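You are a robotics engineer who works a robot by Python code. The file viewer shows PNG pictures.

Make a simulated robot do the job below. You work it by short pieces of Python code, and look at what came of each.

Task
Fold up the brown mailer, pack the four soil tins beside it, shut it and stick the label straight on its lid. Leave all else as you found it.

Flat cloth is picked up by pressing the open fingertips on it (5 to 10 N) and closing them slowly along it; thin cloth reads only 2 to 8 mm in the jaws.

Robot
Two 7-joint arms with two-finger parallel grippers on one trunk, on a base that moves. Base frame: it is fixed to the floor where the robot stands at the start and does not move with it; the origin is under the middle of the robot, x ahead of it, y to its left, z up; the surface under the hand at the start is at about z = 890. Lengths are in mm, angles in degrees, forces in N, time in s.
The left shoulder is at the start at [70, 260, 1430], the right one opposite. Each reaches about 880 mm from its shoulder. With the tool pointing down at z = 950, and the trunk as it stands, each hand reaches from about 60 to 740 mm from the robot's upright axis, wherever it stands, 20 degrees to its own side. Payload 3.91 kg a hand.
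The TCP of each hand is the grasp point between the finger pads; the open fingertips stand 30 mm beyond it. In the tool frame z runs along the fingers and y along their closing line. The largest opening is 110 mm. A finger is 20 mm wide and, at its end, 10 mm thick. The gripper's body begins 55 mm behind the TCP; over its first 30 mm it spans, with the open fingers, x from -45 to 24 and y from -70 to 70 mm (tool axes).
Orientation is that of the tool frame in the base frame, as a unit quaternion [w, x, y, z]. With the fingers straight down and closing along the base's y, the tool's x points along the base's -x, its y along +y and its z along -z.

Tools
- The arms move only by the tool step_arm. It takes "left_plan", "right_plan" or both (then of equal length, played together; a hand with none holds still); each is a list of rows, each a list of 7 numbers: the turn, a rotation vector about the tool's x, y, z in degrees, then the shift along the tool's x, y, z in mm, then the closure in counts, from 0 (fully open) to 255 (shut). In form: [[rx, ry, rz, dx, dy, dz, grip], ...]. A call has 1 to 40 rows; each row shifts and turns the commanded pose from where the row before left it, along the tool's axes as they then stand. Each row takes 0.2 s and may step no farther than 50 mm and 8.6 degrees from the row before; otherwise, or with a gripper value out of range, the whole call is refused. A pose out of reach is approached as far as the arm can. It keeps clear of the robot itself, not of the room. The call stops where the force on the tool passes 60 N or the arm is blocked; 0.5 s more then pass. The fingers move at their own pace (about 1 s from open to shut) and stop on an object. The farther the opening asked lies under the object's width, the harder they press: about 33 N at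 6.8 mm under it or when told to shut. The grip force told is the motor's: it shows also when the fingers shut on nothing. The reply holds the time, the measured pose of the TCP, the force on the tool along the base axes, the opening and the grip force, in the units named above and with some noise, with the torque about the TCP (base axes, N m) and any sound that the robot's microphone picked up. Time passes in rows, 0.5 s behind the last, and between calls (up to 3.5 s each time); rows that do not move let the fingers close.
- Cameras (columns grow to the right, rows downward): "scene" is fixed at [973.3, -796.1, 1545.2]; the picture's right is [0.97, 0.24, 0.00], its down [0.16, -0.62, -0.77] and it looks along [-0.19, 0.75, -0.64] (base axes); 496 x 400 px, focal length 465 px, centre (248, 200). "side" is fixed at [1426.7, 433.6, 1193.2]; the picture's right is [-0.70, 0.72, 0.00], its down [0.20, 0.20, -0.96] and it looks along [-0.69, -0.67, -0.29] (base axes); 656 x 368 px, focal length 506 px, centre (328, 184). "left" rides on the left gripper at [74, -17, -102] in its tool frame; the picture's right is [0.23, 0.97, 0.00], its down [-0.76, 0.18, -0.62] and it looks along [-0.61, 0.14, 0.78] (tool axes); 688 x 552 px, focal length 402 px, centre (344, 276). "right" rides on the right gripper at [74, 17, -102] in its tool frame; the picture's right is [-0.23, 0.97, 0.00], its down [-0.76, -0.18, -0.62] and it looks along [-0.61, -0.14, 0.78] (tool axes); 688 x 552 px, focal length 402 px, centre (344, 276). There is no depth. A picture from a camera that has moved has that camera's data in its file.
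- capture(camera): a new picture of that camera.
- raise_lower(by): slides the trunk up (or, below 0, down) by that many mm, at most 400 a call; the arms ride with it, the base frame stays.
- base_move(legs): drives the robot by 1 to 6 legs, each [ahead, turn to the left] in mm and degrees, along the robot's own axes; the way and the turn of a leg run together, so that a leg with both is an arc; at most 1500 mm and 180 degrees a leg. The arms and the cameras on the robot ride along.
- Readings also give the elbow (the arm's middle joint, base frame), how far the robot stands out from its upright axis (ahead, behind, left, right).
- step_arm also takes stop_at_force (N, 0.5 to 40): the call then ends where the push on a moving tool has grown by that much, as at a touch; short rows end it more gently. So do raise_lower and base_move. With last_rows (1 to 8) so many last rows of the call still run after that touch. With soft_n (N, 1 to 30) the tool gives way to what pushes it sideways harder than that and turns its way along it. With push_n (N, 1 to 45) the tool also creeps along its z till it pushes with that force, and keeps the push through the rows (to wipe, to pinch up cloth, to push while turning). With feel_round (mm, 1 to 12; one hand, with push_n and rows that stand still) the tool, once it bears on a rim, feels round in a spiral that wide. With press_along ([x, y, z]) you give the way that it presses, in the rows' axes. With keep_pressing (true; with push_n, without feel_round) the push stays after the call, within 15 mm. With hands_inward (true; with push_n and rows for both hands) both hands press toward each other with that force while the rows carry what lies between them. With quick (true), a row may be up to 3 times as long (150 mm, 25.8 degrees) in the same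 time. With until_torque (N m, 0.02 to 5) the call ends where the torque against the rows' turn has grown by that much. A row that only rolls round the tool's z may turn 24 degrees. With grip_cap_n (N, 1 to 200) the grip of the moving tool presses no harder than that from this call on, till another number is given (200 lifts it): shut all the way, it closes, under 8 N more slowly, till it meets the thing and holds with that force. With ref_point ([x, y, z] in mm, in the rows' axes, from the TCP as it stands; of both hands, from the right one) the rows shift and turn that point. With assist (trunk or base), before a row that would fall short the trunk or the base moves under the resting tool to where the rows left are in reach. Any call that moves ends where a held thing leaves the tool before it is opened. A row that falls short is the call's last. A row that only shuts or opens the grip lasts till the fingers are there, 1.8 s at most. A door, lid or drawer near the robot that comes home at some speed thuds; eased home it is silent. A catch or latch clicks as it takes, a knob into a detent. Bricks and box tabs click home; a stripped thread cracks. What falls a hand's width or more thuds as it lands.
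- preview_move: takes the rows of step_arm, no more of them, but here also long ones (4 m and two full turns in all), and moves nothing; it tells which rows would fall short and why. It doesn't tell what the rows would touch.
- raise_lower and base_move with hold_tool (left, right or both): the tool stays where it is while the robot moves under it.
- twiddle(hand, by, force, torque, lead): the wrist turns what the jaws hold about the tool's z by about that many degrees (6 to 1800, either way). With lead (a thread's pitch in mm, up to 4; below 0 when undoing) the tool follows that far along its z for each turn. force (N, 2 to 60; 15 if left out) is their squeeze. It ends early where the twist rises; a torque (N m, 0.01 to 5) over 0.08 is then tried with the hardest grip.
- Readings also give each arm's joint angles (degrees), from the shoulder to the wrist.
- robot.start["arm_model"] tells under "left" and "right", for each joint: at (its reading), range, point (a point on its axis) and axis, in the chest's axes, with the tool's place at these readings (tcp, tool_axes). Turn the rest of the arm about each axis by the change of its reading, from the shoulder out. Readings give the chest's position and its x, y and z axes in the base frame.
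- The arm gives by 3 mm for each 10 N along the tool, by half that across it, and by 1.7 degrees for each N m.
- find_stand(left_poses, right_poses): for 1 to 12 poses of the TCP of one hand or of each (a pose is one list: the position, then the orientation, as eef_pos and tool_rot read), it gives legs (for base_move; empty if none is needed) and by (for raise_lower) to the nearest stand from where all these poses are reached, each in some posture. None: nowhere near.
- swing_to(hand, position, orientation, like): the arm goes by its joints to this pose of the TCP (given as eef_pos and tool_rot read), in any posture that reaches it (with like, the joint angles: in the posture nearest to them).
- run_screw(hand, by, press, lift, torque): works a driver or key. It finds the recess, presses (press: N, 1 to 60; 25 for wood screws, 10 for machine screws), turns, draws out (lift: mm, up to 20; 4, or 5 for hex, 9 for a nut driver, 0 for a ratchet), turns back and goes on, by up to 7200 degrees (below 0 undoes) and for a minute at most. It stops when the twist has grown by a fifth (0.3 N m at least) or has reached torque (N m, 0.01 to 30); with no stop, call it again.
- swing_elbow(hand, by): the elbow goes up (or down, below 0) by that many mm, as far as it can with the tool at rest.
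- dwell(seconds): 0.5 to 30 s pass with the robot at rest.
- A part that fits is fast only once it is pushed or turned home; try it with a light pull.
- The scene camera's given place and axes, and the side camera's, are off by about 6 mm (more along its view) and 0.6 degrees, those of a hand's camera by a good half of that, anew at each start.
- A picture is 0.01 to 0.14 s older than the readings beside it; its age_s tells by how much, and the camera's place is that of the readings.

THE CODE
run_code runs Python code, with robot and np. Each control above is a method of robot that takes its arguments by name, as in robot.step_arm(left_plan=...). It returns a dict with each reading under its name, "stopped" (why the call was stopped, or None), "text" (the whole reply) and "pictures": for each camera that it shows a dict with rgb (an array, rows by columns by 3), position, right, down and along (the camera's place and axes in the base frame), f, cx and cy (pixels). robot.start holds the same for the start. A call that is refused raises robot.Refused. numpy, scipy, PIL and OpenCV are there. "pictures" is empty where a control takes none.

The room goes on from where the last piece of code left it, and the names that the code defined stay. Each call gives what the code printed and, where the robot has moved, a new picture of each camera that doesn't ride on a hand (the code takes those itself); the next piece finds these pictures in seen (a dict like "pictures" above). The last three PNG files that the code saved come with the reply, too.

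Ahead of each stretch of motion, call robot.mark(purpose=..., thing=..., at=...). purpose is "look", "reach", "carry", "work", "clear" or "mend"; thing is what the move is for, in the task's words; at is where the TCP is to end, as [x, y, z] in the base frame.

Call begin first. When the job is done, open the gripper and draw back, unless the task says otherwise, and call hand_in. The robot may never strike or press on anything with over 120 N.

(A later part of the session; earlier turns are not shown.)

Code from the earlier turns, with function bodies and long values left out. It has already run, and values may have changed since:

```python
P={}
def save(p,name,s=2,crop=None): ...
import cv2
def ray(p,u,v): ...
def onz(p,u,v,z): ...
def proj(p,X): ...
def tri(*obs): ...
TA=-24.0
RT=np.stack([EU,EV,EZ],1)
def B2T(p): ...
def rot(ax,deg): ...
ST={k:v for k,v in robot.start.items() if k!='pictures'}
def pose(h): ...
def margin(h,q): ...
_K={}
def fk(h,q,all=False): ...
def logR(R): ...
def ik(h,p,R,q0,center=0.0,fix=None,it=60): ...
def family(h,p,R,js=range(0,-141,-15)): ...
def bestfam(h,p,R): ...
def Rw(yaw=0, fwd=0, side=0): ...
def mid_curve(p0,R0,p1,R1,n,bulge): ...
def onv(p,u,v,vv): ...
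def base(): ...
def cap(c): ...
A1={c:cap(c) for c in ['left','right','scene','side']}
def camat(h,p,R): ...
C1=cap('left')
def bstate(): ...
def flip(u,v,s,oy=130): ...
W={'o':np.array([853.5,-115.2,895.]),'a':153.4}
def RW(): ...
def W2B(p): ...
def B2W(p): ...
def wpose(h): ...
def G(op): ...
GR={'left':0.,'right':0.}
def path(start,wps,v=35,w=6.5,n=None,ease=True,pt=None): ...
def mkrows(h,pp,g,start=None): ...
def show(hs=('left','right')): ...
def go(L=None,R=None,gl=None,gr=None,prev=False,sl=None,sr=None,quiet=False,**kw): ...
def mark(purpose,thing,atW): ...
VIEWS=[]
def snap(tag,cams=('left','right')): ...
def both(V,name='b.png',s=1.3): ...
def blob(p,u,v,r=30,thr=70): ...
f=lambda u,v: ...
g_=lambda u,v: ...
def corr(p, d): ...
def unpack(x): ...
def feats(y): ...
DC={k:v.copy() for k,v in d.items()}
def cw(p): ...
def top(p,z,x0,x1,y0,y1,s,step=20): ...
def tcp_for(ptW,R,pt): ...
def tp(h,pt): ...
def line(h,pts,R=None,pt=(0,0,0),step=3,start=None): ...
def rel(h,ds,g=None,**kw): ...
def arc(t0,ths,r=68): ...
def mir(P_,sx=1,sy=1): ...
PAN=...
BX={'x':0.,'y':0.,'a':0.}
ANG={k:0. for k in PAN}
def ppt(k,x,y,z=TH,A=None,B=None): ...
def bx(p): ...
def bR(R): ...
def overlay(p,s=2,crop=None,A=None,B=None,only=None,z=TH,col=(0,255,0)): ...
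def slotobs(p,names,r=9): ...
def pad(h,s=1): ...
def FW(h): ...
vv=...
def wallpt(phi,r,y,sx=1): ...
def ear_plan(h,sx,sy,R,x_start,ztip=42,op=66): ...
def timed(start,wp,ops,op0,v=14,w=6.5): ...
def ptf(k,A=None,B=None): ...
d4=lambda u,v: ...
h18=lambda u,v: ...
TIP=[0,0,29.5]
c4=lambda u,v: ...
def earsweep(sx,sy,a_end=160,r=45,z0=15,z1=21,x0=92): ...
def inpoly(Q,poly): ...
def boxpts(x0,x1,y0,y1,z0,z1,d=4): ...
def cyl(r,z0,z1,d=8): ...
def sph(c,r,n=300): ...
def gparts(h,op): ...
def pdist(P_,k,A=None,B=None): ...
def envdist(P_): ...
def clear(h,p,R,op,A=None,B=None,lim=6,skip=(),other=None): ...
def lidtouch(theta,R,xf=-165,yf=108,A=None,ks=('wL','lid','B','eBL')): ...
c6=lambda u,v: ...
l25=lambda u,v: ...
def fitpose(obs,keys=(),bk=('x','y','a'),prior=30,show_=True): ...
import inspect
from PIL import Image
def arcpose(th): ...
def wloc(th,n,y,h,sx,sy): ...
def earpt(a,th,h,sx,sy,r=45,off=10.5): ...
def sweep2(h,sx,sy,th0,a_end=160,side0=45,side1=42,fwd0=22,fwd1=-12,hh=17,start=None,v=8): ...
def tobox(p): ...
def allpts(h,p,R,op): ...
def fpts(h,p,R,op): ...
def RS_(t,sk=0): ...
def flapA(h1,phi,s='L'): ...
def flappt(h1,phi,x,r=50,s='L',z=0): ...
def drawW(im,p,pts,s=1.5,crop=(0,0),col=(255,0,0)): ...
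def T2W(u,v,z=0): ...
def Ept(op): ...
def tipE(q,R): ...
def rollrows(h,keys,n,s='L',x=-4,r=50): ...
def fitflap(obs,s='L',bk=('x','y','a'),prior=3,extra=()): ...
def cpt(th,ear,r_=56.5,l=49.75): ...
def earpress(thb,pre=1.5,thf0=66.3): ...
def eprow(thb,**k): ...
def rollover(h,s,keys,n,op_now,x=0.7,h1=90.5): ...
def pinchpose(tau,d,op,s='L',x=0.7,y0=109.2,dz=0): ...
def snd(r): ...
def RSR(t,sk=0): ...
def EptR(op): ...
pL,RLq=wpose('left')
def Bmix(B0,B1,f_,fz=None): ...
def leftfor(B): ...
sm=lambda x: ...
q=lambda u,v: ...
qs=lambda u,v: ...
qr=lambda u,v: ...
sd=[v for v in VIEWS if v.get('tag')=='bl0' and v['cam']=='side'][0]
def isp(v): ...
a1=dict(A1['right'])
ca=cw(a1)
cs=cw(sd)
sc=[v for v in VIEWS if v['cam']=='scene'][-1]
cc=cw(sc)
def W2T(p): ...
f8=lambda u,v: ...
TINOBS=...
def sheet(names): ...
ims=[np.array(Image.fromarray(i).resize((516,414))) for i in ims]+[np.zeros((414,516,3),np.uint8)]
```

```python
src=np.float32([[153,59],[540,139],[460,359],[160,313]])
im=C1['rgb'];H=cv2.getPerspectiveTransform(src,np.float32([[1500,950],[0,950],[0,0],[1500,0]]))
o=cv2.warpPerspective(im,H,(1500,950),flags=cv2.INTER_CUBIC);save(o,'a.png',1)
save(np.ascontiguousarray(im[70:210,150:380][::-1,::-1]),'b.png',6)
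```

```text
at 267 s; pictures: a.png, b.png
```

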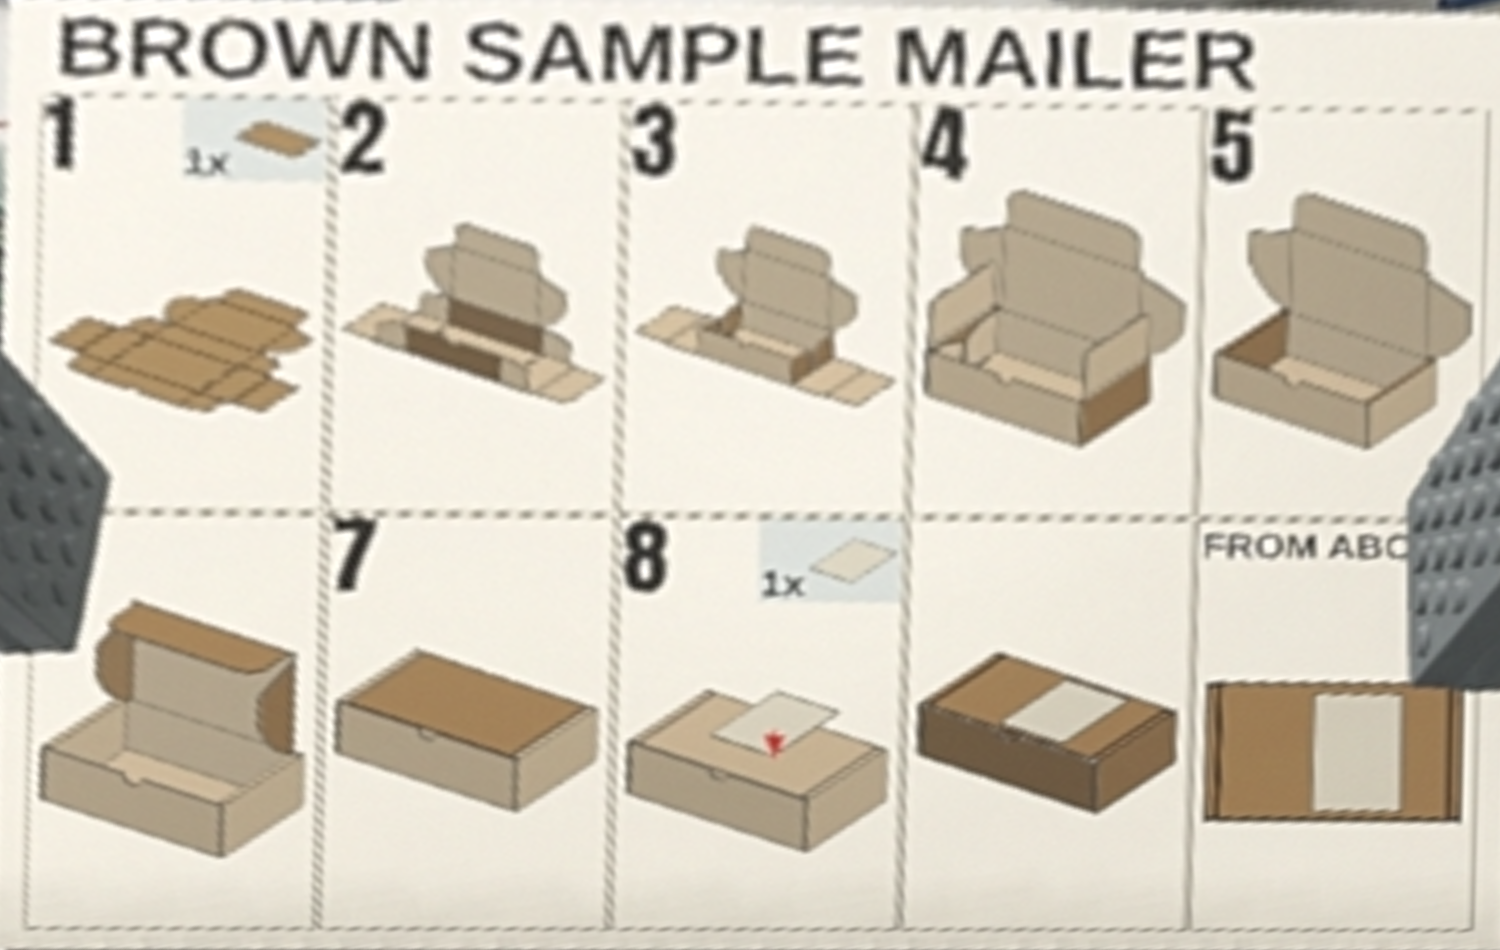

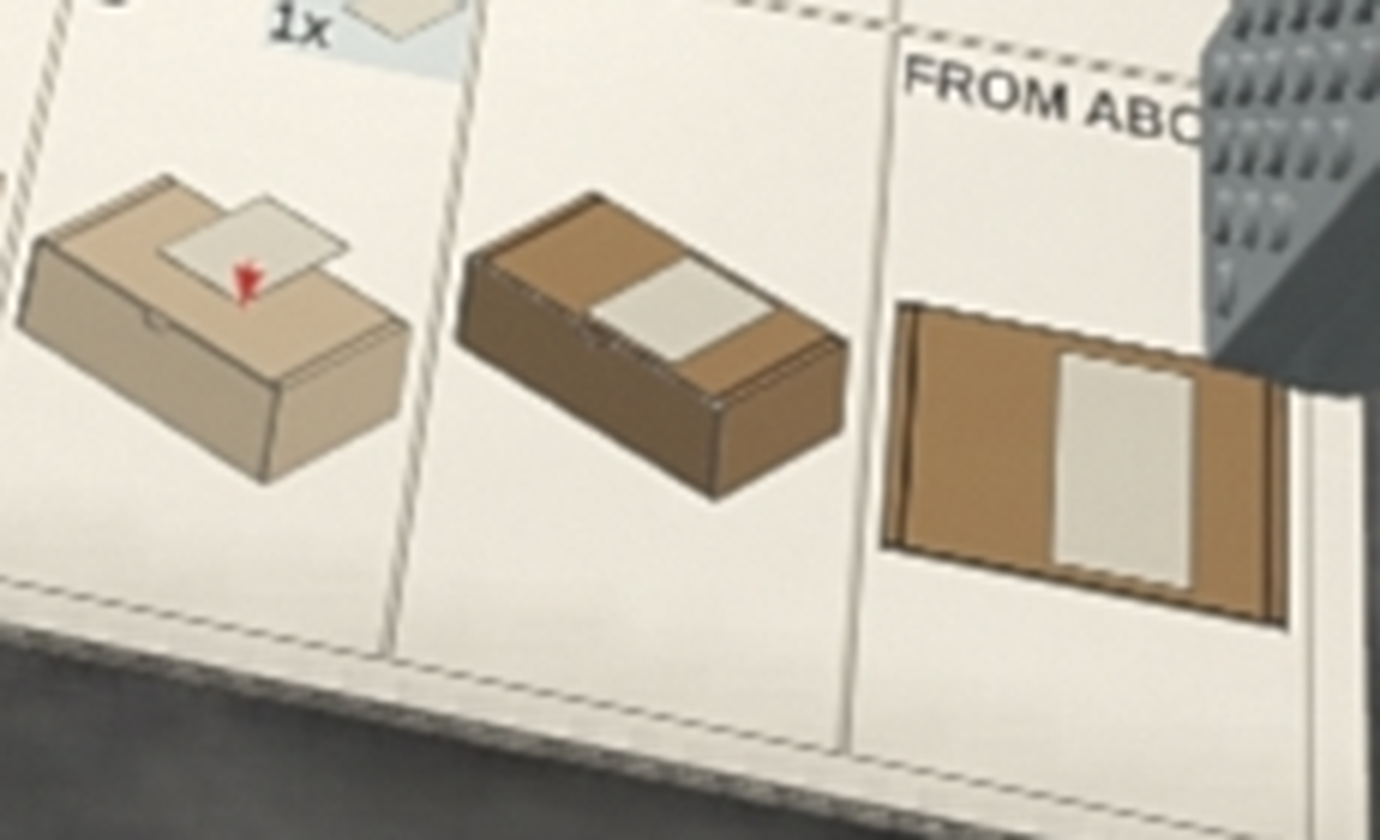

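```python
def relW(p,R=np.eye(3)):
    o,Rb=base();pb=o+Rb@np.array([p[0],p[1],0.]);pb[2]=891.3+p[2];return B2W(pb),RW().T@Rb@R
def frame(z,x): z=np.array(z,float);z/=np.linalg.norm(z);x=np.array(x,float);x-=z*(x@z);x/=np.linalg.norm(x);return np.column_stack([x,np.cross(z,x),z])
def wingpose(s_,A,B,al=25,ss=78,dd=36,back=0,flip=True):
    sy=1 if s_=='L' else -1;a=np.radians(al)
    Rf=frame([np.cos(a),-sy*np.sin(a),0],np.array([-np.sin(a),-sy*np.cos(a),0])*(1 if flip else -1))
    Rk,t=ptf('w'+s_,A,B);R=Rk@Rf;return Rk@np.array([-134.5-ss,sy*(96.5+dd),1.35])+t-R@(TIP+[0,0,back]),R
def tuckpose(ang,A=None,B=None,camup=True,out=0,r_=31,yt=75):
    A=dict(ANG if A is None else A,tuck=ang);Rk,t=ptf('tuck',A,B);R=Rk@frame([0,1,0],[-1 if camup else 1,0,0])
    return Rk@np.array([-264-r_,-yt-out,1.35])+t-R@TIP,R
def prev(h,pp):
    r=robot.preview_move(**{h+'_plan':mkrows(h,pp,GR[h])});print(h,len(pp),r['text'][:600])
c2,_=relW([475,0,0]);B2=dict(BX,x=c2[0],y=c2[1],a=181.8)
def wingseq(s_,al=25,flip=True): return [wingpose(s_,dict(ANG,tuck=46,lid=l,**{'w'+s_:w}),B2,al,flip=flip) for l,w in ((0,0),(0,30),(0,60),(0,95),(15,95),(30,95),(42,95),(52,95))]
pR,RRq=wpose('right')
up=[(pR+[0,0,75],RRq),(pR+[-20,-110,130],Rw(180,0,45))]
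for cu in (True,False):
    print('camup',cu);prev('right',up+[tuckpose(0,camup=cu,out=50)]+[tuckpose(a,camup=cu) for a in (0,30,60,90,108)])
print('wings');
prev('right',[up[0],(np.array([20,-220,260.]),Rw(225,0,15))]+wingseq('L'))
pL,RLq=wpose('left')
prev('left',[(pL+[0,0,80],RLq),(np.array([20,220,260.]),Rw(-225,0,-15))]+wingseq('R'))
```

```text
camup True
right 8 every row is in reach
camup False
right 8 every row is in reach
wings
Traceback (most recent call last):
  File "code141", line 21, in <module>
    prev('right',[up[0],(np.array([20,-220,260.]),Rw(225,0,15))]+wingseq('L'))
                                                                 ~~~~~~~^^^^^
  File "code141", line 15, in wingseq
    def wingseq(s_,al=25,flip=True): return [wingpose(s_,dict(ANG,tuck=46,lid=l,**{'w'+s_:w}),B2,al,flip=flip) for l,w in ((0,0),(0,30),(0,60),(0,95),(15,95),(30,95),(42,95),(52,95))]
                                             ~~~~~~~~^^^^^^^^^^^^^^^^^^^^^^^^^^^^^^^^^^^^^^^^^^^^^^^^^^^^^^^^^
  File "code141", line 8, in wingpose
    Rk,t=ptf('w'+s_,A,B);R=Rk@Rf;return Rk@np.array([-134.5-ss,sy*(96.5+dd),1.35])+t-R@(TIP+[0,0,back]),R
                                                                                     ~^^~~~~~~~~~~~~~~~
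ValueError: matmul: Input operand 1 has a mismatch in its core dimension 0, with gufunc signature (n?,k),(k,m?)->(n?,m?) (size 6 is different from 3)
at 267 s; pictures: scene, side
```

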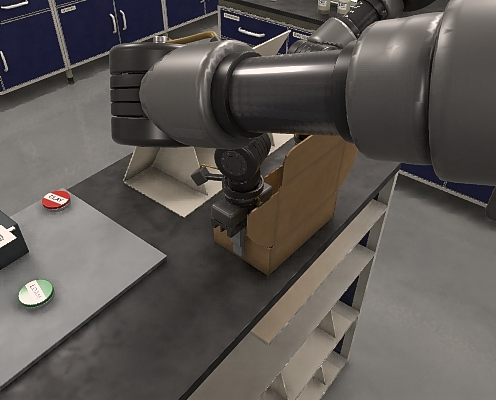

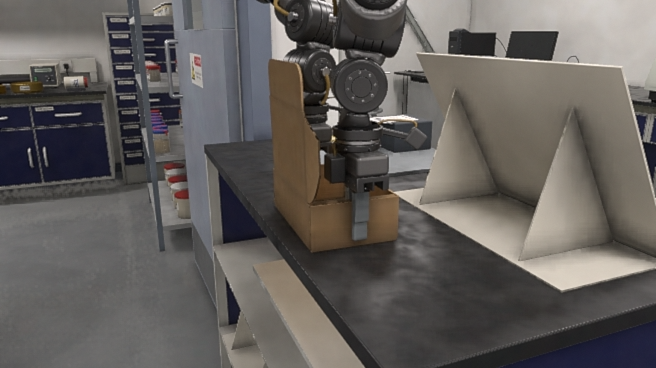

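```python
TIP=np.array(TIP,float)
prev('right',[up[0],(np.array([20,-220,260.]),Rw(225,0,15))]+wingseq('L'))
prev('left',[(pL+[0,0,80],RLq),(np.array([20,220,260.]),Rw(-225,0,-15))]+wingseq('R'))
Rb,tb=ptf('bot');gripL=(Rb.T@(pL-tb),Rb.T@RLq)
def holdB(tip,a,z): 
    c=np.array(tip,float)-rot([0,0,1],a)[:2,:2]@gripL[0][:2];return dict(BX,x=c[0],y=c[1],a=a,z=z)
Bt=[holdB(*k) for k in [((-20,96),5,20),((-75,85),40,22),((-108,60),80,22),((-100,20),115,22),((-60,-15),143,18),((-30,-29),155.7,0)]]
prev('left',[leftfor(B) for B in Bt])
def chest():
    c=np.array(ST['chest position']);A_=np.array(ST['chest axes']).T;return c,A_
def track(h,pp,q0=None,ch=None,center=3.0):
    c,A_=ch or chest();q_=np.array(q0 if q0 is not None else ST[h+'_joint angles'],float);out=[]
    for p,R in pp:
        q_,e=ik(h,A_.T@(W2B(p)-c),A_.T@RW()@R,q_,center=center);pts=fk(h,q_,True)[2];out.append((q_,e,B2W(pts@A_.T+c)))
    return out
for q_,e,pts in track('left',[(pL+[0,0,80],RLq),(np.array([20,220,260.]),Rw(-225,0,-15))]+wingseq('R')): print(q_.round(0),round(e,1),pts[3].round(0),pts[4].round(0),pts[5].round(0))
```

```text
right 10 right hand would fall short: row 8, 9, 10 (row 8: joint 3, 5 at its end (1 is at the shoulder); short by 18.0 mm and 8.0 degrees; another posture of the arm reaches the last pose; with assist the robot looks for a place from which the rows are in reach)
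left 10 left hand would fall short: row 8, 9, 10 (row 8: joint 3, 5 at its end (1 is at the shoulder); short by 17.0 mm and 8.0 degrees; another posture of the arm reaches the last pose; with assist the robot looks for a place from which the rows are in reach)
left 6 every row is in reach
[  84.    9. -113.   97.  -68.   -9.    8.] 0.0 [-55. 290. 488.] [-21.  78. 395.] [-33.  77. 318.]
[  97.   39. -107.  104.  -63.    9.  -71.] 0.0 [-123.  470.  572.] [  9. 284. 519.] [ 20. 269. 444.]
[  83.   32. -104.   92.  -51.    6. -120.] 0.0 [-100.  430.  490.] [ 35. 253. 418.] [ 43. 224. 347.]
[ 76.  35. -95. 107. -55. -17. -86.] 0.0 [-118.  449.  460.] [-17. 243. 415.] [-21. 205. 347.]
[  79.   28. -100.  114.  -63.  -35.  -41.] 0.0 [-92. 406. 467.] [-49. 181. 419.] [-66. 156. 347.]
[  91.    6. -119.  111.  -71.  -32.   20.] 0.0 [-50. 273. 533.] [-72.  67. 423.] [-81.  80. 347.]
[  91.   -8. -134.  117.  -80.  -49.   51.] 0.0 [-54. 183. 523.] [-147.   34.  369.] [-148.   78.  305.]
[  89.  -23. -147.  114.  -84.  -49.   73.] 32.5 [-82.  93. 506.] [-194.    3.  321.] [-176.   61.  272.]
[  85.  -23. -147.  109.  -84.  -51.   70.] 75.3 [-85.  93. 485.] [-189.   -8.  301.] [-174.   49.  250.]
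[  80.  -23. -147.  101.  -84.  -53.   66.] 109.0 [-91.  93. 458.] [-183.  -21.  275.] [-171.   35.  223.]
at 267 s; pictures: scene, side
```

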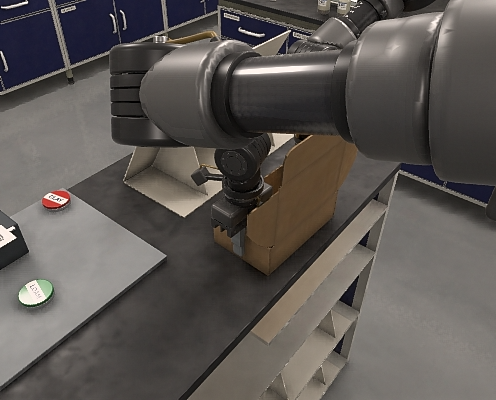

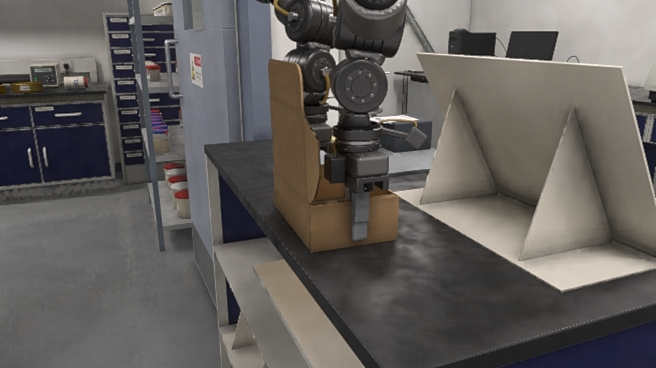

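```python
def robrel(D,y=0): 
    c2,R2=relW([D,y,0]);return dict(BX,x=c2[0],y=c2[1],a=180+np.degrees(np.arctan2(R2[1,0],R2[0,0])),z=0)
def wseq(s_,B,al=25,flip=True,lmax=50): return [wingpose(s_,dict(ANG,tuck=46,lid=l,**{'w'+s_:w}),B,al,flip=flip) for l,w in [(0,w) for w in (0,15,30,45,60,78,95)]+[(l,95) for l in np.linspace(0,lmax,7)[1:]]]
c0_,A0_=chest();rg=_K['left'][7]
def mg(q_): return np.minimum(q_-rg[:,0],rg[:,1]-q_)
for D in (475,540,600,660):
  for drop in (0,120,240,340):
    ch=(c0_-[0,0,drop],A0_);B=robrel(D)
    for nm,q0 in (('out',[83,32,-104,92,-51,6,-120]),('down',[20,10,-10,80,0,-80,60])):
        o=track('left',wseq('R',B),q0,ch)
        print(D,drop,nm,'err',round(max(x[1] for x in o)),'margin',round(min(mg(x[0]).min() for x in o)),'first',o[0][0].round(0),'last',o[-1][0].round(0),'elbow',(o[-1][2][3]-[0,-16,0]).round(0))
```

```text
475 0 out err 102 margin 0 first [  81.   32. -101.   92.  -53.    5. -121.] last [  81.  -23. -147.  103.  -84.  -52.   67.] elbow [-89. 109. 464.]
475 0 down err 86 margin 0 first [  24.  -22.   19.   98.   -6. -115.   87.] last [-21.  -9. -30. 106.  31.  -8. 167.] elbow [-534.  184.  185.]
475 120 out err 96 margin 0 first [  96.   34. -100.  100.  -59.   13. -111.] last [ 102.  -23. -147.  127.  -84.  -53.   80.] elbow [-83. 109. 464.]
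475 120 down err 97 margin 0 first [  22.  -23.   13.  112.   -8. -115.   92.] last [-13.  -5. -48. 127.  57. -25. 149.] elbow [-489.  202.   51.]
475 240 out err 80 margin 0 first [ 111.   33. -102.  101.  -62.   26. -105.] last [ 125.  -23. -133.  144.  -84.  -39.   87.] elbow [-134.  102.  480.]
475 240 down err 138 margin 0 first [  34.  -23.    6.  116.   -5. -115.  104.] last [ -4. -23. -51. 144.  78. -31. 108.] elbow [-429.   92.  -39.]
475 340 out err 53 margin 0 first [ 124.   31. -105.   95.  -64.   39. -104.] last [ 141.  -23. -122.  144.  -84.  -23.   84.] elbow [-199.   97.  454.]
475 340 down err 174 margin 0 first [  45.  -23.    4.  116.   -1. -115.  107.] last [  8. -23. -58. 144.  84. -23. 105.] elbow [-362.   92. -132.]
540 0 out err 34 margin 0 first [  84.   25. -105.   74.  -52.   16. -128.] last [  60.    8. -122.   97.  -57. -108.    3.] elbow [-110.  295.  336.]
540 0 down err 15 margin 0 first [  36.  -15.   14.   79.   11. -115.   78.] last [-13. -14. -21. 100.  25. -10. 166.] elbow [-481.  157.  180.]
540 120 out err 67 margin 0 first [  97.   27. -105.   82.  -58.   22. -120.] last [ 101.  -23. -147.  117.  -84.  -50.   75.] elbow [-83. 109. 460.]
540 120 down err 80 margin 0 first [  37.  -22.   18.   93.   -6. -115.   94.] last [ -4.  -7. -41. 119.  54. -30. 154.] elbow [-429.  196.   47.]
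540 240 out err 51 margin 0 first [ 111.   26. -107.   82.  -61.   33. -115.] last [ 120.  -23. -142.  133.  -84.  -46.   82.] elbow [-117.  106.  452.]
540 240 down err 121 margin 0 first [  41.  -23.   16.  100.  -10. -115.   99.] last [  5. -23. -41. 134.  73. -39. 115.] elbow [-372.   99.  -37.]
540 340 out err 25 margin 0 first [ 124.   22. -113.   76.  -63.   46. -115.] last [ 137.  -23. -134.  140.  -84.  -38.   84.] elbow [-174.  101.  433.]
540 340 down err 158 margin 0 first [  50.  -23.   17.  100.  -11. -115.  103.] last [ 11. -23.  -6. 144.  -7. -80. 172.] elbow [-328.  114. -134.]
600 0 out err 0 margin 14 first [  86.   15. -114.   51.  -49.   30. -133.] last [  69.    2. -133.   89.  -47.  -95.    6.] elbow [-81. 262. 386.]
600 0 down err 0 margin 5 first [  47.  -13.   15.   59.   18. -106.   72.] last [ -5. -18. -14.  92.  19. -11. 165.] elbow [-427.  138.  182.]
600 120 out err 39 margin 0 first [  98.   18. -112.   61.  -56.   33. -128.] last [  95.  -15. -147.  106.  -84.  -64.   63.] elbow [-63. 159. 424.]
600 120 down err 28 margin 0 first [  53.  -16.   21.   69.   -2. -115.   92.] last [  2.  -9. -34. 110.  46. -32. 159.] elbow [-384.  184.   52.]
600 240 out err 23 margin 0 first [ 111.   16. -117.   61.  -60.   45. -125.] last [ 116.  -23. -147.  122.  -84.  -50.   77.] elbow [-105.  108.  428.]
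600 240 down err 95 margin 0 first [  60.  -19.   23.   73.   -8. -115.  101.] last [ 14. -18. -37. 123.  71. -44. 127.] elbow [-313.  130.  -36.]
600 340 out err 2 margin 0 first [ 122.   11. -127.   54.  -58.   61. -123.] last [ 131.  -23. -142.  130.  -84.  -44.   79.] elbow [-150.  105.  406.]
600 340 down err 100 margin 0 first [  74.  -18.   26.   62.  -11. -115.  106.] last [ 26. -23. -36. 129.  84. -47. 109.] elbow [-252.  103.  -95.]
660 0 out err 0 margin 0 first [  82.    0. -145.   21.  -21.   61. -113.] last [  72.    3. -147.   82.   19.  -83.  -48.] elbow [-76. 277. 400.]
660 0 down err 0 margin 2 first [ 64.  -9.  24.  25.  11. -88.  76.] last [  4. -21.  -6.  82.  15. -10. 163.] elbow [-369.  123.  192.]
660 120 out err 0 margin 10 first [  97.    4. -134.   34.  -42.   58. -125.] last [  80.   11. -119.  100.  -48.  -89.  -10.] elbow [-62. 319. 340.]
660 120 down err 0 margin 1 first [  66.  -11.   16.   43.   21. -107.   74.] last [  8. -14. -24. 101.  36. -31. 161.] elbow [-344.  158.   65.]
660 240 out err 1 margin 0 first [ 109.    4. -140.   36.  -41.   68. -119.] last [ 111.  -18. -147.  110.  -84.  -56.   67.] elbow [-83. 141. 401.]
660 240 down err 51 margin 0 first [  84.   -4.   42.   19.  -57. -111.  145.] last [ 23. -13. -36. 112.  65. -49. 142.] elbow [-262.  166.  -27.]
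660 340 out err 4 margin 0 first [ 115.    0. -147.   28.  -38.   82. -115.] last [ 124.   -9. -135.  117.  -81.  -50.   54.] elbow [-105.  191.  387.]
660 340 down err 96 margin 0 first [  97.   -2.   38.    8.  -43. -109.  137.] last [  75.   16.  -77.  109.   84. -115.  172.] elbow [-69. 348. 113.]
at 267 s; pictures: none, as the robot has not moved
```

```python
TINS={'green':(621,-153),'yellow':(620,-284),'blue':(535,-367),'red':(435,12)}
TAW=W['a']-TA   # heading of W's X in T
def vchest(u,v,hd,drop=0):
    b=RT@np.array([u,v,0.]);b[2]=1432.7-drop;return b,rot([0,0,1],hd+TA)
def RT_(hd,yaw,fwd,side=0): return rot([0,0,1],hd-TAW)@Rw(yaw,fwd,side)   # tool pitched toward T heading hd
def interp(keys,n=5):
    out=[]
    for a,b in zip(keys[:-1],keys[1:]): out+=path(a,[b],n=n,ease=False)
    return out
boxT=(812,175);hb=153
def boxpt(f_,l,z): # f_ toward the lid, l to the robot's left
    a=np.radians(hb);return T2W(boxT[0]+f_*np.cos(a)-l*np.sin(a),boxT[1]+f_*np.sin(a)+l*np.cos(a),z)
for st,drop in (((1245,-20,153),0),((1245,-20,153),120),((1245,-20,160),120),((1245,-50,160),200)):
    ch=vchest(*st,drop);print('---',st,drop)
    sh=np.array(st[:2])+rot([0,0,1],st[2])[:2,:2]@[70,260]
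    for nm,pit in (('green',20),('yellow',20),('blue',28),('red',35)):
        u,v=TINS[nm];az=np.degrees(np.arctan2(v-sh[1],u-sh[0]))%360
        for yaw in (0,-180):
            Rp=RT_(az-12,yaw,pit);Rq=RT_(hb,yaw,pit)
            keys=[(boxpt(-30,0,130)-Rq@TIP,Rq),(T2W(u,v,110)-Rp@TIP,Rp),(T2W(u,v,14)-Rp@TIP,Rp),(T2W(u,v,110)-Rp@TIP,Rp),(boxpt(-10,0,120)-Rq@TIP,Rq),(boxpt(30,0,9)-Rq@TIP,Rq)]
            o=track('left',[keys[0]]*3+interp(keys),[78,9,-112,85,-65,-12,150 if yaw==0 else -20],ch)
            print(nm,yaw,'d',round(np.hypot(u-sh[0],v-sh[1])),'err',round(max(x[1] for x in o[2:])),'mg',round(min(mg(x[0]).min() for x in o[2:])),o[12][0].round(0),o[-1][0].round(0))
```

```text
--- (1245, -20, 153) 0
green 0 d 449 err 46 mg 0 [ 39.  55. -67.  97. -51. -39. 115.] [ 43.   5. -66.  78. -74. -66. 137.]
green -180 d 449 err 0 mg 13 [ 47.  56. -78.  97. -47. -37. -61.] [  62.    4. -101.   80.  -66.  -44.  -19.]
yellow 0 d 449 err 46 mg 0 [ 26.  67. -57.  97. -45. -36. 121.] [ 43.   5. -66.  78. -74. -66. 137.]
yellow -180 d 449 err 0 mg 13 [ 37.  69. -73.  98. -40. -34. -55.] [  62.    4. -101.   80.  -66.  -44.  -19.]
blue 0 d 550 err 52 mg 0 [ 20.  67. -48.  80. -33. -29. 109.] [ 33.   9. -63.  87. -46. -78. 109.]
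blue -180 d 550 err 0 mg 9 [ 34.  70. -69.  81. -29. -26. -64.] [ 58.   6. -98.  84. -64. -58. -22.]
red 0 d 671 err 53 mg 0 [ 50.  27. -59.  46. -31. -24.  69.] [ 39.  12. -80.  91. -28. -78. 108.]
red -180 d 671 err 0 mg 5 [ 57.  29. -80.  47. -28. -17. -94.] [ 54.   8. -97.  87. -55. -69. -29.]
--- (1245, -20, 153) 120
green 0 d 449 err 77 mg 0 [ 70.  62. -90. 112. -64. -31. 140.] [ 71.   6. -90.  94. -84. -37. 172.]
green -180 d 449 err 0 mg 13 [ 73.  62. -95. 113. -62. -31. -39.] [  87.   -0. -115.   99.  -69.  -26.    9.]
yellow 0 d 449 err 77 mg 0 [ 59.  77. -81. 113. -60. -30. 141.] [ 71.   6. -90.  94. -84. -37. 172.]
yellow -180 d 449 err 0 mg 6 [ 63.  77. -86. 113. -59. -30. -39.] [  87.   -0. -115.   99.  -69.  -26.    9.]
blue 0 d 550 err 88 mg 0 [ 46.  80. -68.  96. -47. -27. 126.] [ 66.   8. -88.  98. -84. -50. 172.]
blue -180 d 550 err 0 mg 4 [ 52.  80. -76.  96. -45. -27. -53.] [  87.   -3. -118.  102.  -71.  -36.   17.]
red 0 d 671 err 94 mg 0 [ 61.  37. -65.  66. -47. -29.  91.] [ 62.   9. -87. 102. -84. -62. 172.]
red -180 d 671 err 0 mg 6 [ 67.  38. -78.  67. -44. -25. -82.] [  86.   -6. -122.  104.  -75.  -43.   25.]
--- (1245, -20, 160) 120
green 0 d 477 err 61 mg 0 [ 73.  52. -91. 106. -64. -29. 135.] [ 73.  -3. -93.  87. -84. -37. 172.]
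green -180 d 477 err 0 mg 13 [ 76.  52. -96. 106. -62. -28. -44.] [  85.   -7. -112.   91.  -69.  -25.    0.]
yellow 0 d 472 err 61 mg 0 [ 67.  67. -85. 107. -62. -29. 137.] [ 73.  -3. -93.  87. -84. -37. 172.]
yellow -180 d 472 err 0 mg 12 [ 70.  67. -91. 108. -60. -28. -43.] [  85.   -7. -112.   91.  -69.  -25.    0.]
blue 0 d 570 err 72 mg 0 [ 53.  70. -69.  91. -52. -28. 119.] [ 69.  -2. -92.  91. -84. -48. 172.]
blue -180 d 570 err 0 mg 9 [ 60.  70. -78.  91. -49. -26. -59.] [  84.   -8. -113.   95.  -71.  -36.    6.]
red 0 d 702 err 79 mg 0 [ 64.  25. -66.  54. -46. -27.  83.] [ 65.  -1. -91.  95. -84. -59. 172.]
red -180 d 702 err 0 mg 4 [ 69.  26. -80.  55. -43. -21. -88.] [  83.   -9. -116.   97.  -74.  -45.   12.]
--- (1245, -50, 160) 200
green 0 d 484 err 60 mg 0 [  91.   48. -102.  112.  -68.  -20.  144.] [ 85.  -7. -93.  85. -84. -23. 172.]
green -180 d 484 err 0 mg 12 [  93.   48. -105.  112.  -66.  -19.  -35.] [  98.  -11. -112.   91.  -68.  -13.    6.]
yellow 0 d 470 err 64 mg 0 [  90.   65. -100.  115.  -70.  -21.  146.] [ 85.  -7. -93.  85. -84. -23. 172.]
yellow -180 d 470 err 0 mg 8 [  92.   65. -103.  115.  -69.  -21.  -33.] [  98.  -11. -112.   91.  -68.  -13.    6.]
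blue 0 d 564 err 75 mg 0 [ 76.  71. -84.  98. -62. -24. 129.] [ 81.  -5. -91.  90. -84. -34. 172.]
blue -180 d 564 err 0 mg 9 [ 80.  71. -89.  98. -61. -24. -50.] [  98.  -12. -113.   96.  -70.  -23.   12.]
red 0 d 714 err 86 mg 0 [ 75.  24. -74.  58. -54. -23.  93.] [ 77.  -3. -90.  95. -84. -46. 172.]
red -180 d 714 err 0 mg 5 [ 79.  25. -84.  59. -51. -18. -80.] [  97.  -15. -116.  100.  -73.  -31.   19.]
at 267 s; pictures: none, as the robot has not moved
```

```python
cT=T2W(815,190);aT=153-180-TAW+360;print(cT.round(1),round(aT,1))
pL,RLq=wpose('left');pR,RRq=wpose('right');Rb,tb=ptf('bot');gripL=(Rb.T@(pL-tb),Rb.T@RLq);print(gripL[0])
tipT=cT[:2]+rot([0,0,1],aT)[:2,:2]@gripL[0][:2];print(tipT)
kb=[((pL[0]-6,pL[1]),2,16),((-62,88),30,24),((-104,62),72,24),((-104,14),112,24),((-62,-26),143,18),((tipT[0],tipT[1]),aT,6),((tipT[0],tipT[1]),aT,-0.8)]
ppL=path((pL,RLq),[leftfor(holdB(*k)) for k in kb],v=16,w=7.4)
def Bof(p,R):
    Rb_=R@gripL[1].T;t_=p-Rb_@gripL[0];return dict(BX,x=t_[0],y=t_[1],z=t_[2],a=np.degrees(np.arctan2(Rb_[1,0],Rb_[0,0])))
parkR=relW([335,-335,330])[0];RparkR=Rw(195,0,8)
ppR=path((pR,RRq),[(pR+[0,-1,2],RRq),(pR+[0,-2,70],RRq),(pR+[-15,-70,150],Rw(185,0,6)),(parkR+[40,60,-50],Rw(192,0,8)),(parkR+[0,0,30],RparkR)],v=36,w=6)
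ppR=[(pR,RRq)]+ppR;hold=6
ppL=[(pL,RLq)]*hold+ppL;print(len(ppL),len(ppR))
def boxpts_(B,A=None):
    return np.vstack([np.array([ppt(k,x,y,1.35,A,B) for x,y in PAN[k][3]]) for k in PAN if not k.startswith('slot')])
for i,(p,R) in enumerate(ppL):
    B=Bof(p,R);pr_=ppR[min(i,len(ppR)-1)];e=envdist(np.vstack([boxpts_(B),allpts('left',p,R,9)]))
    if i%2==0 or i<12: print(i,round(B['a']),round(B['z']),'stand',round(e['stand']),'mat',round(e['mat']),clear('right',*pr_,26,B=B,lim=8,other=('left',p,R,9)) if i>1 else '')
r=robot.preview_move(left_plan=mkrows('left',ppL,255),right_plan=mkrows('right',ppR+[ppR[-1]]*(len(ppL)-len(ppR)),G(26)));print(r['text'])
```

```text
[10.8 50.6  0. ] 155.7
[  0.1 104.4  47.8]
[-32.3 -44.4]
34 16
0 0 0 stand 81 mat 100 
1 0 0 stand 81 mat 100 
2 0 0 stand 81 mat 100 [('f-', 'iR', 7.0)]
3 0 0 stand 81 mat 100 []
4 0 0 stand 81 mat 100 []
5 0 0 stand 81 mat 100 []
6 1 10 stand 85 mat 100 []
7 2 16 stand 91 mat 100 []
8 7 19 stand 97 mat 99 []
9 12 21 stand 88 mat 101 []
10 18 23 stand 82 mat 107 []
11 24 24 stand 76 mat 116 []
12 30 24 stand 69 mat 124 []
14 43 24 stand 55 mat 145 []
16 57 24 stand 49 mat 157 []
18 71 24 stand 47 mat 136 []
20 86 24 stand 38 mat 95 []
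22 100 24 stand 22 mat 62 []
24 114 24 stand 22 mat 51 []
26 127 22 stand 23 mat 62 []
28 139 19 stand 41 mat 64 []
30 148 15 stand 42 mat 63 []
32 155 7 stand 48 mat 62 []
right hand would fall short: row 16 (row 16: joint 3, 4 at its end (1 is at the shoulder); short by 21.0 mm and 1.0 degrees; another posture of the arm reaches the last pose; with assist the robot looks for a place from which the rows are in reach)
at 267 s; pictures: scene, side
```

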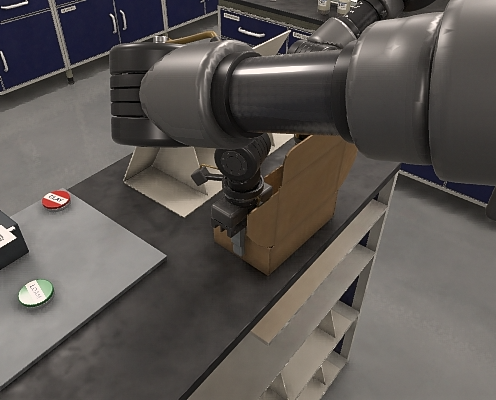

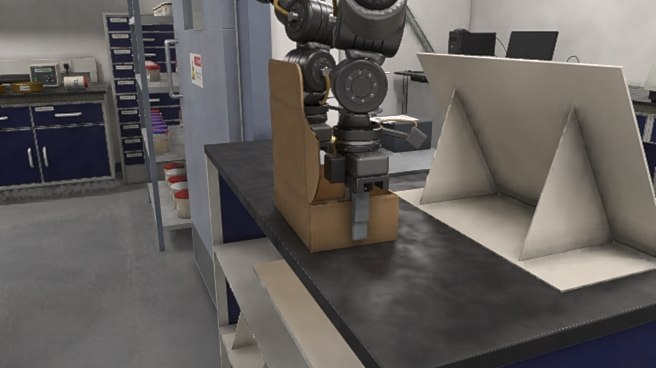

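```python
parkR=relW([420,-345,300])[0]
ppR=path((pR,RRq),[(pR+[0,-1,2],RRq),(pR+[0,-2,70],RRq),(pR+[-8,-70,150],Rw(185,0,6)),(parkR+[15,50,-40],Rw(192,0,8)),(parkR+[0,0,30],RparkR)],v=34,w=6)
ppR=[(pR,RRq)]+ppR
def segd(P_,a,b):
    t_=np.clip((P_-a)@(b-a)/((b-a)@(b-a)),0,1);return np.linalg.norm(P_-a-t_[:,None]*(b-a),axis=1).min()
def lidpts(B,A=None):
    return np.vstack([np.array([ppt(k,x,y,1.35,A,B) for x in xs for y in ys]) for k,xs,ys in (('tuck',(-326,-290),np.linspace(-92,92,9)),('wL',(-237,-192),(156,)),('wR',(-237,-192),(-156,)))])
o=track('left',ppL)
print('forearm axis to lid',round(min(segd(lidpts(Bof(*pr_)),x[2][3],x[2][4]) for pr_,x in zip(ppL,o))),'wrist',round(min(segd(lidpts(Bof(*pr_)),x[2][4],x[2][5]) for pr_,x in zip(ppL,o))),o[-1][0].round(0))
cl=[c for i,(p,R) in enumerate(ppL) if i>2 for c in clear('right',*ppR[min(i,len(ppR)-1)],26,B=Bof(p,R),lim=7,other=('left',p,R,9))];print(cl)
r=robot.preview_move(left_plan=mkrows('left',ppL,255),right_plan=mkrows('right',ppR+[ppR[-1]]*(len(ppL)-len(ppR)),G(26)));print(r['text'])
if 'every row' in r['text'] and not cl:
    mark('carry','mailer, turned to face the robot',ppL[-1][0])
    r=go(ppL,ppR,gl=255,gr=G(26));snd(r);PP=ppL
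    BX.update(Bof(*wpose('left')));BX['z']=0;print(BX)
    V=snap('turned',('left','side','scene'))
    save(overlay(V['side'],s=3,crop=(200,40,520,300),z=0,only=['F','B','lid','tuck','wL','wR','oL','oR']),'a.png',1)
```

```text
forearm axis to lid 74 wrist 65 [ 65.  -8. -98.  64. -74. -20. 135.]
[]
every row is in reach
rows 34 t 274.3 stopped: None {"left joints allow a turn about the tool's z of": [340.0, -40.0], "right joints allow a turn about the tool's z of": [200.0, -130.0], 'stops so far': '1, the hardest at 104 N'}
left tcp [-33.  -43.7  48.9] tip [-33.  -43.9  18.9] z [0.0, -0.0, -1.0] x [-0.91, 0.41, -0.0] F [ 0.4 -0.7  0.2] op 8.7 32.8 q [69, -9, -108, 67, -69, -13, 140]
right tcp [ -62.9 -348.3  336.2] tip [ -62.9 -344.2  306.5] z [0.0, 0.14, -0.99] x [0.96, 0.26, 0.04] F [-0.7  0.8 -0.3] op 26.2 0.1 q [116, 59, -114, 127, -74, 13, -36]
[]
{'x': np.float64(10.098884437850394), 'y': np.float64(51.69387732043623), 'a': np.float64(155.75785540274148), 'z': 0, 'p': 0, 'r': 0}
at 274 s; pictures: scene, side, a.png
```

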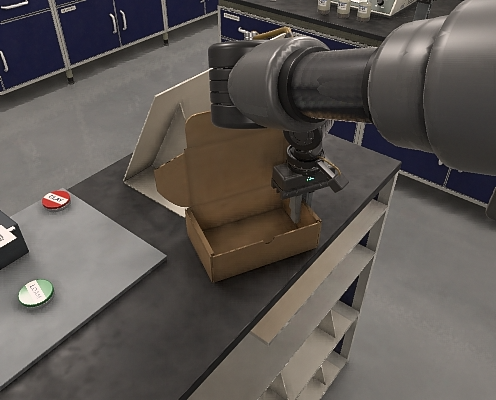

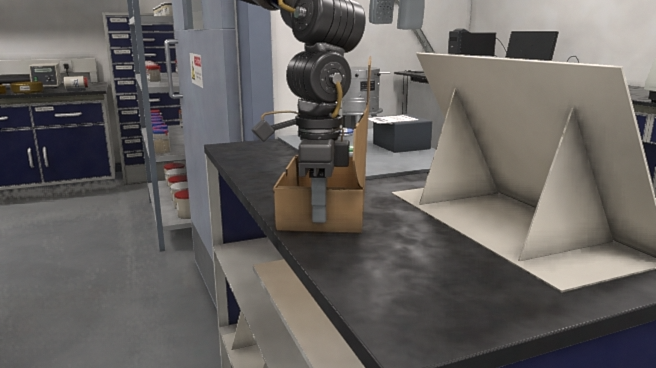

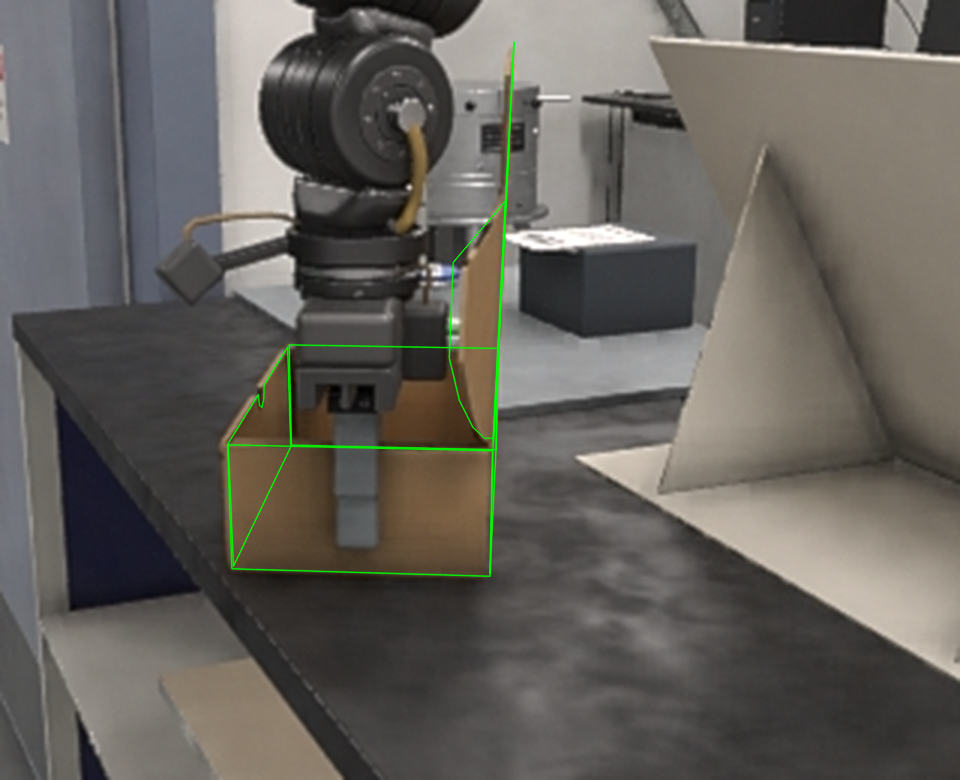

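```python
ANG.update(wL=18,F=87.5)
pL,RLq=wpose('left');t0=pL+RLq@TIP
pk,Rk_=relW([400,285,175]);RparkL=Rk_@Rw(-180,8,0)
wps=[(t0+[0,0,-1.2],RLq),(t0+[0,0,30],RLq),(t0+[-2,2,82],RLq),(np.array([-62,30,140.]),Rw(-62,0,0)),(np.array([-92,150,168.]),Rw(-120,4,0)),(pk,RparkL)]
pp=[(pL+[0,0,-1.2],RLq)]*2+path((pL+[0,0,-1.2],RLq),wps[1:],v=34,w=7.4,pt=TIP);n=len(pp)
ops=np.interp(np.arange(n),[0,1,6,8,n-3],[5,28,28,28,80]);gs=[255]+[G(28)]*7+[G(o) for o in np.linspace(34,80,10)]
print([(i,c) for i,((p,R),op) in enumerate(zip(pp,ops)) if i>1 for c in clear('left',p,R,op,lim=8)],n)
r=robot.preview_move(left_plan=mkrows('left',pp,255));print(r['text'])
if 'every row' in r['text']:
    mark('clear','mailer',pp[-1][0])
    r=go(pp,None,gl=gs);snd(r)
    print(r['stands out'],bstate(),[B2T(ST[h+'_elbow']).round(0) for h in ('left','right')])
```

```text
[] 30
every row is in reach
rows 30 t 281.0 stopped: None {"left joints allow a turn about the tool's z of": [160.0, -170.0], 'stops so far': '1, the hardest at 104 N'}
left tcp [-105.7  280.5  203.9] tip [-101.5  280.6  174.2] z [0.14, 0.0, -0.99] x [0.99, 0.03, 0.14] F [-0.1  0.3  0. ] op 79.7 0.0 q [99, 43, -123, 134, -65, -22, -4]
right tcp [ -63.  -348.1  336.3] tip [ -63.  -344.   306.6] z [0.0, 0.14, -0.99] x [0.96, 0.26, 0.04] F [ 0.  -0.2 -0.4] op 26.2 0.0 q [117, 59, -114, 127, -74, 13, -36]
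[]
[518.0, 284.0, 576.0, 643.0] (np.float64(1321.0), np.float64(235.8), 179.2) [array([ 945., -261., 1461.]), array([1056.,  807., 1517.])]
at 281 s; pictures: scene, side
```

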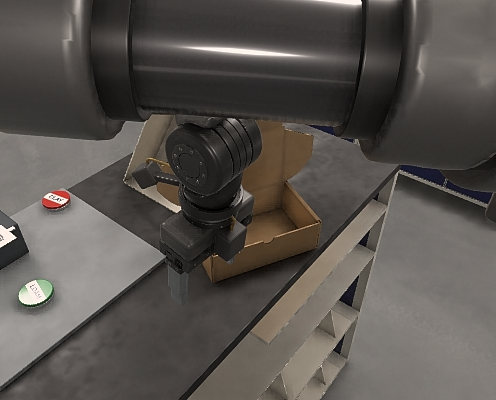

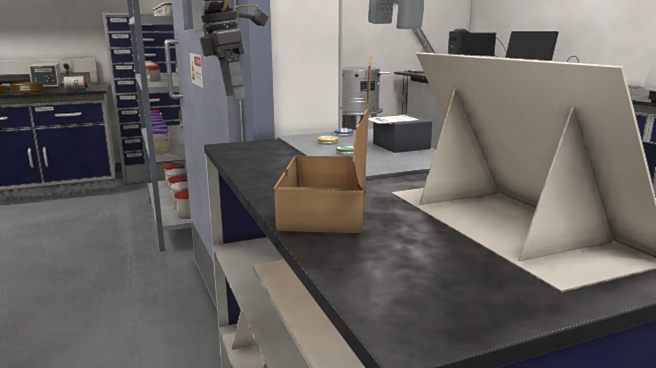

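```python
V=snap('predrive',('side','scene','left'));c=cw(V['side'])
save(V['side'],'a.png',3,crop=(60,0,400,368))
im=np.array(Image.open('a.png'))
zf=-891.3
for u in range(1000,2101,100): drawW(im,V['side'],[T2W(u,v,zf) for v in np.linspace(-1400,-100,20)],3,(60,0),(255,0,0) if u%500==0 else (255,255,0))
for v in range(-1400,-99,100): drawW(im,V['side'],[T2W(u,v,zf) for u in np.linspace(900,2100,20)],3,(60,0),(255,0,0) if v%500==0 else (0,255,255))
save(im,'b.png',1)
print([(k,W2T(onz(c,*k,zf)).round(0)) for k in [(193,243),(215,305),(165,250),(160,215)]])
```

```text
[((193, 243), array([  837., -1869.,  -891.])), ((215, 305), array([  842., -1113.,  -891.])), ((165, 250), array([  999., -1829.,  -891.])), ((160, 215), array([  979., -2439.,  -891.]))]
at 281 s; pictures: a.png, b.png
```

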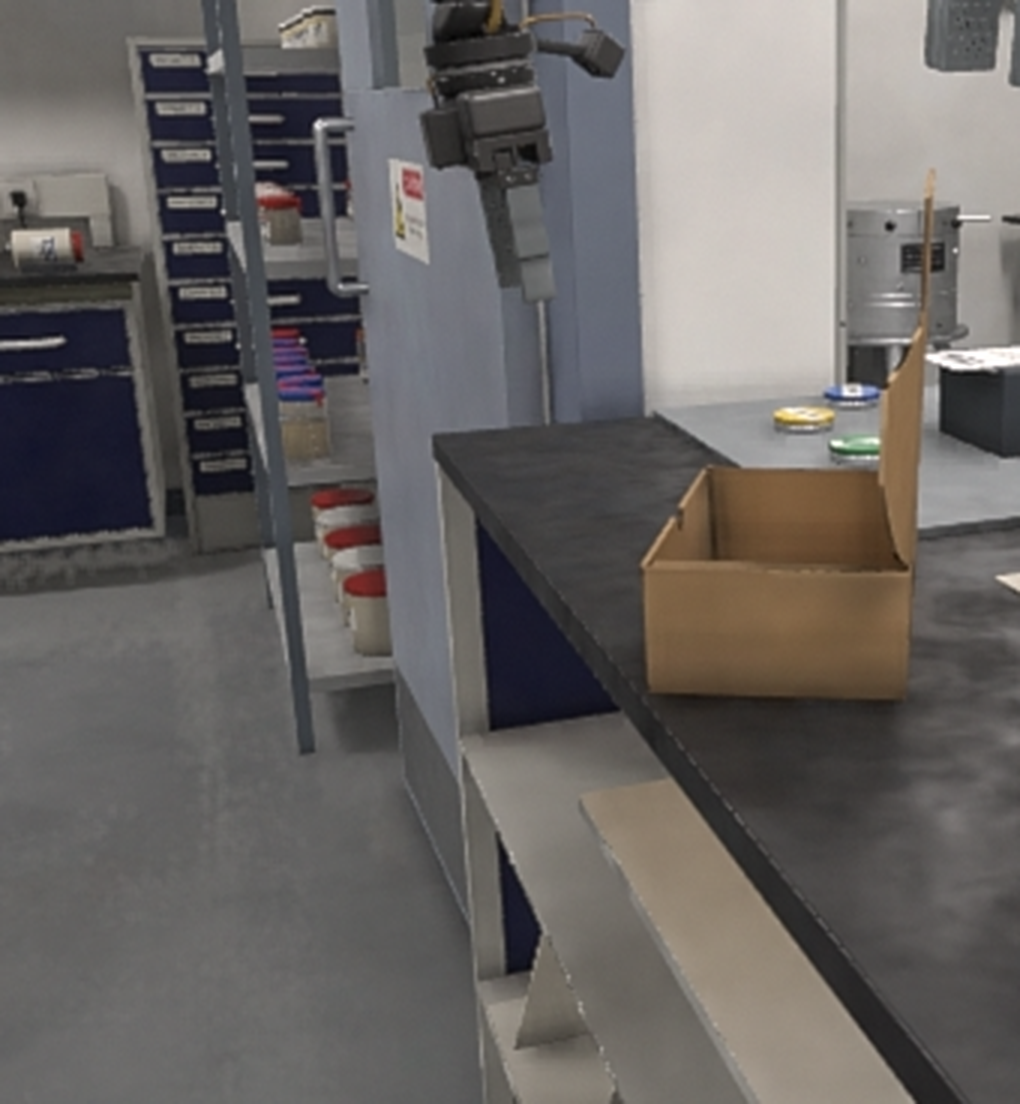

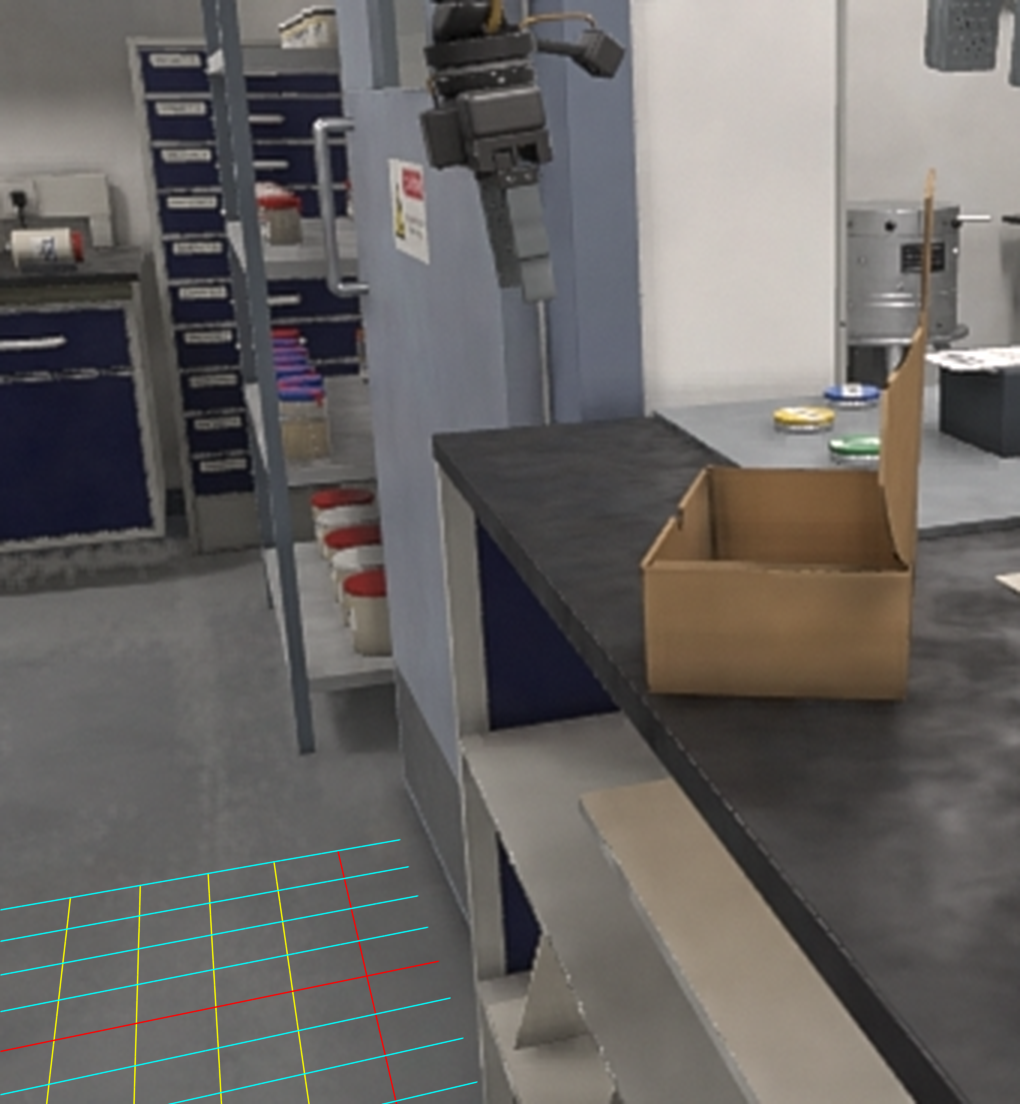

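```python
o,d=ray(c,60+503/3,130);oT=W2T(o);dT=W2T(o+d)-oT;print('cabinet near edge',(oT+dT*(845-oT[0])/dT[0]).round(0))
print('bench end',W2T(onz(c,60+433/3,437/3,0)).round(0))
cands=[]
allp=[(str(i)+str(v.get('tag')),v) for i,v in enumerate(VIEWS)]+[(k,dict(globals()[k],cam='left' if k!='D1' else 'side')) for k in ('C1','C2','C3','C3b')]+[('P'+k,dict(v,cam=k)) for k,v in P.items()]+[('A1'+k,dict(v,cam=k)) for k,v in A1.items() if k in DC]+[('vv'+k,dict(v,cam=k)) for k,v in vv.items()]
for nm,v in allp:
    cc_=cw(v)
    for z in (-891,-400,100,500):
        X=T2W(1828,-493,z)
        if (X-cc_['position'])@cc_['along']>50:
            uv=proj(cc_,X)
            if 10<uv[0]<v['rgb'].shape[1]-10 and 5<uv[1]<(300 if v['cam'] in('left','right') else 360): cands.append((nm,z,uv.round(0).tolist()))
print(cands)
```

```text
cabinet near edge [ 845. -531.   16.]
bench end [ 934. -411.    0.]
[('71ear', -891, [647.0, 197.0]), ('76under', -891, [647.0, 197.0]), ('80up', -891, [646.0, 198.0]), ('86hold', -891, [626.0, 233.0]), ('90up', -891, [627.0, 234.0]), ('94up', -891, [627.0, 233.0]), ('98resume', -891, [627.0, 233.0]), ('102bw140', -891, [631.0, 231.0]), ('106bl0', -891, [631.0, 231.0]), ('110hold_l', -891, [631.0, 232.0]), ('122br1', -400, [587.0, 69.0]), ('125hold_r', -891, [640.0, 163.0]), ('139re0', -891, [628.0, 254.0]), ('142re1', -891, [645.0, 269.0]), ('146re2', -891, [647.0, 272.0]), ('150lf5', -891, [30.0, 242.0]), ('153lf6', -891, [21.0, 247.0]), ('154lf6', -891, [647.0, 272.0]), ('157lf7', -891, [85.0, 236.0]), ('158lf8', -891, [32.0, 244.0]), ('159lf9', -891, [31.0, 247.0]), ('160rf0', -891, [439.0, 260.0]), ('161rf0', -891, [115.0, 293.0]), ('164rf1', -891, [460.0, 258.0]), ('C1', -891, [169.0, 31.0]), ('C1', -400, [145.0, 135.0]), ('C1', 100, [120.0, 246.0])]
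at 281 s; pictures: none, as the robot has not moved
```

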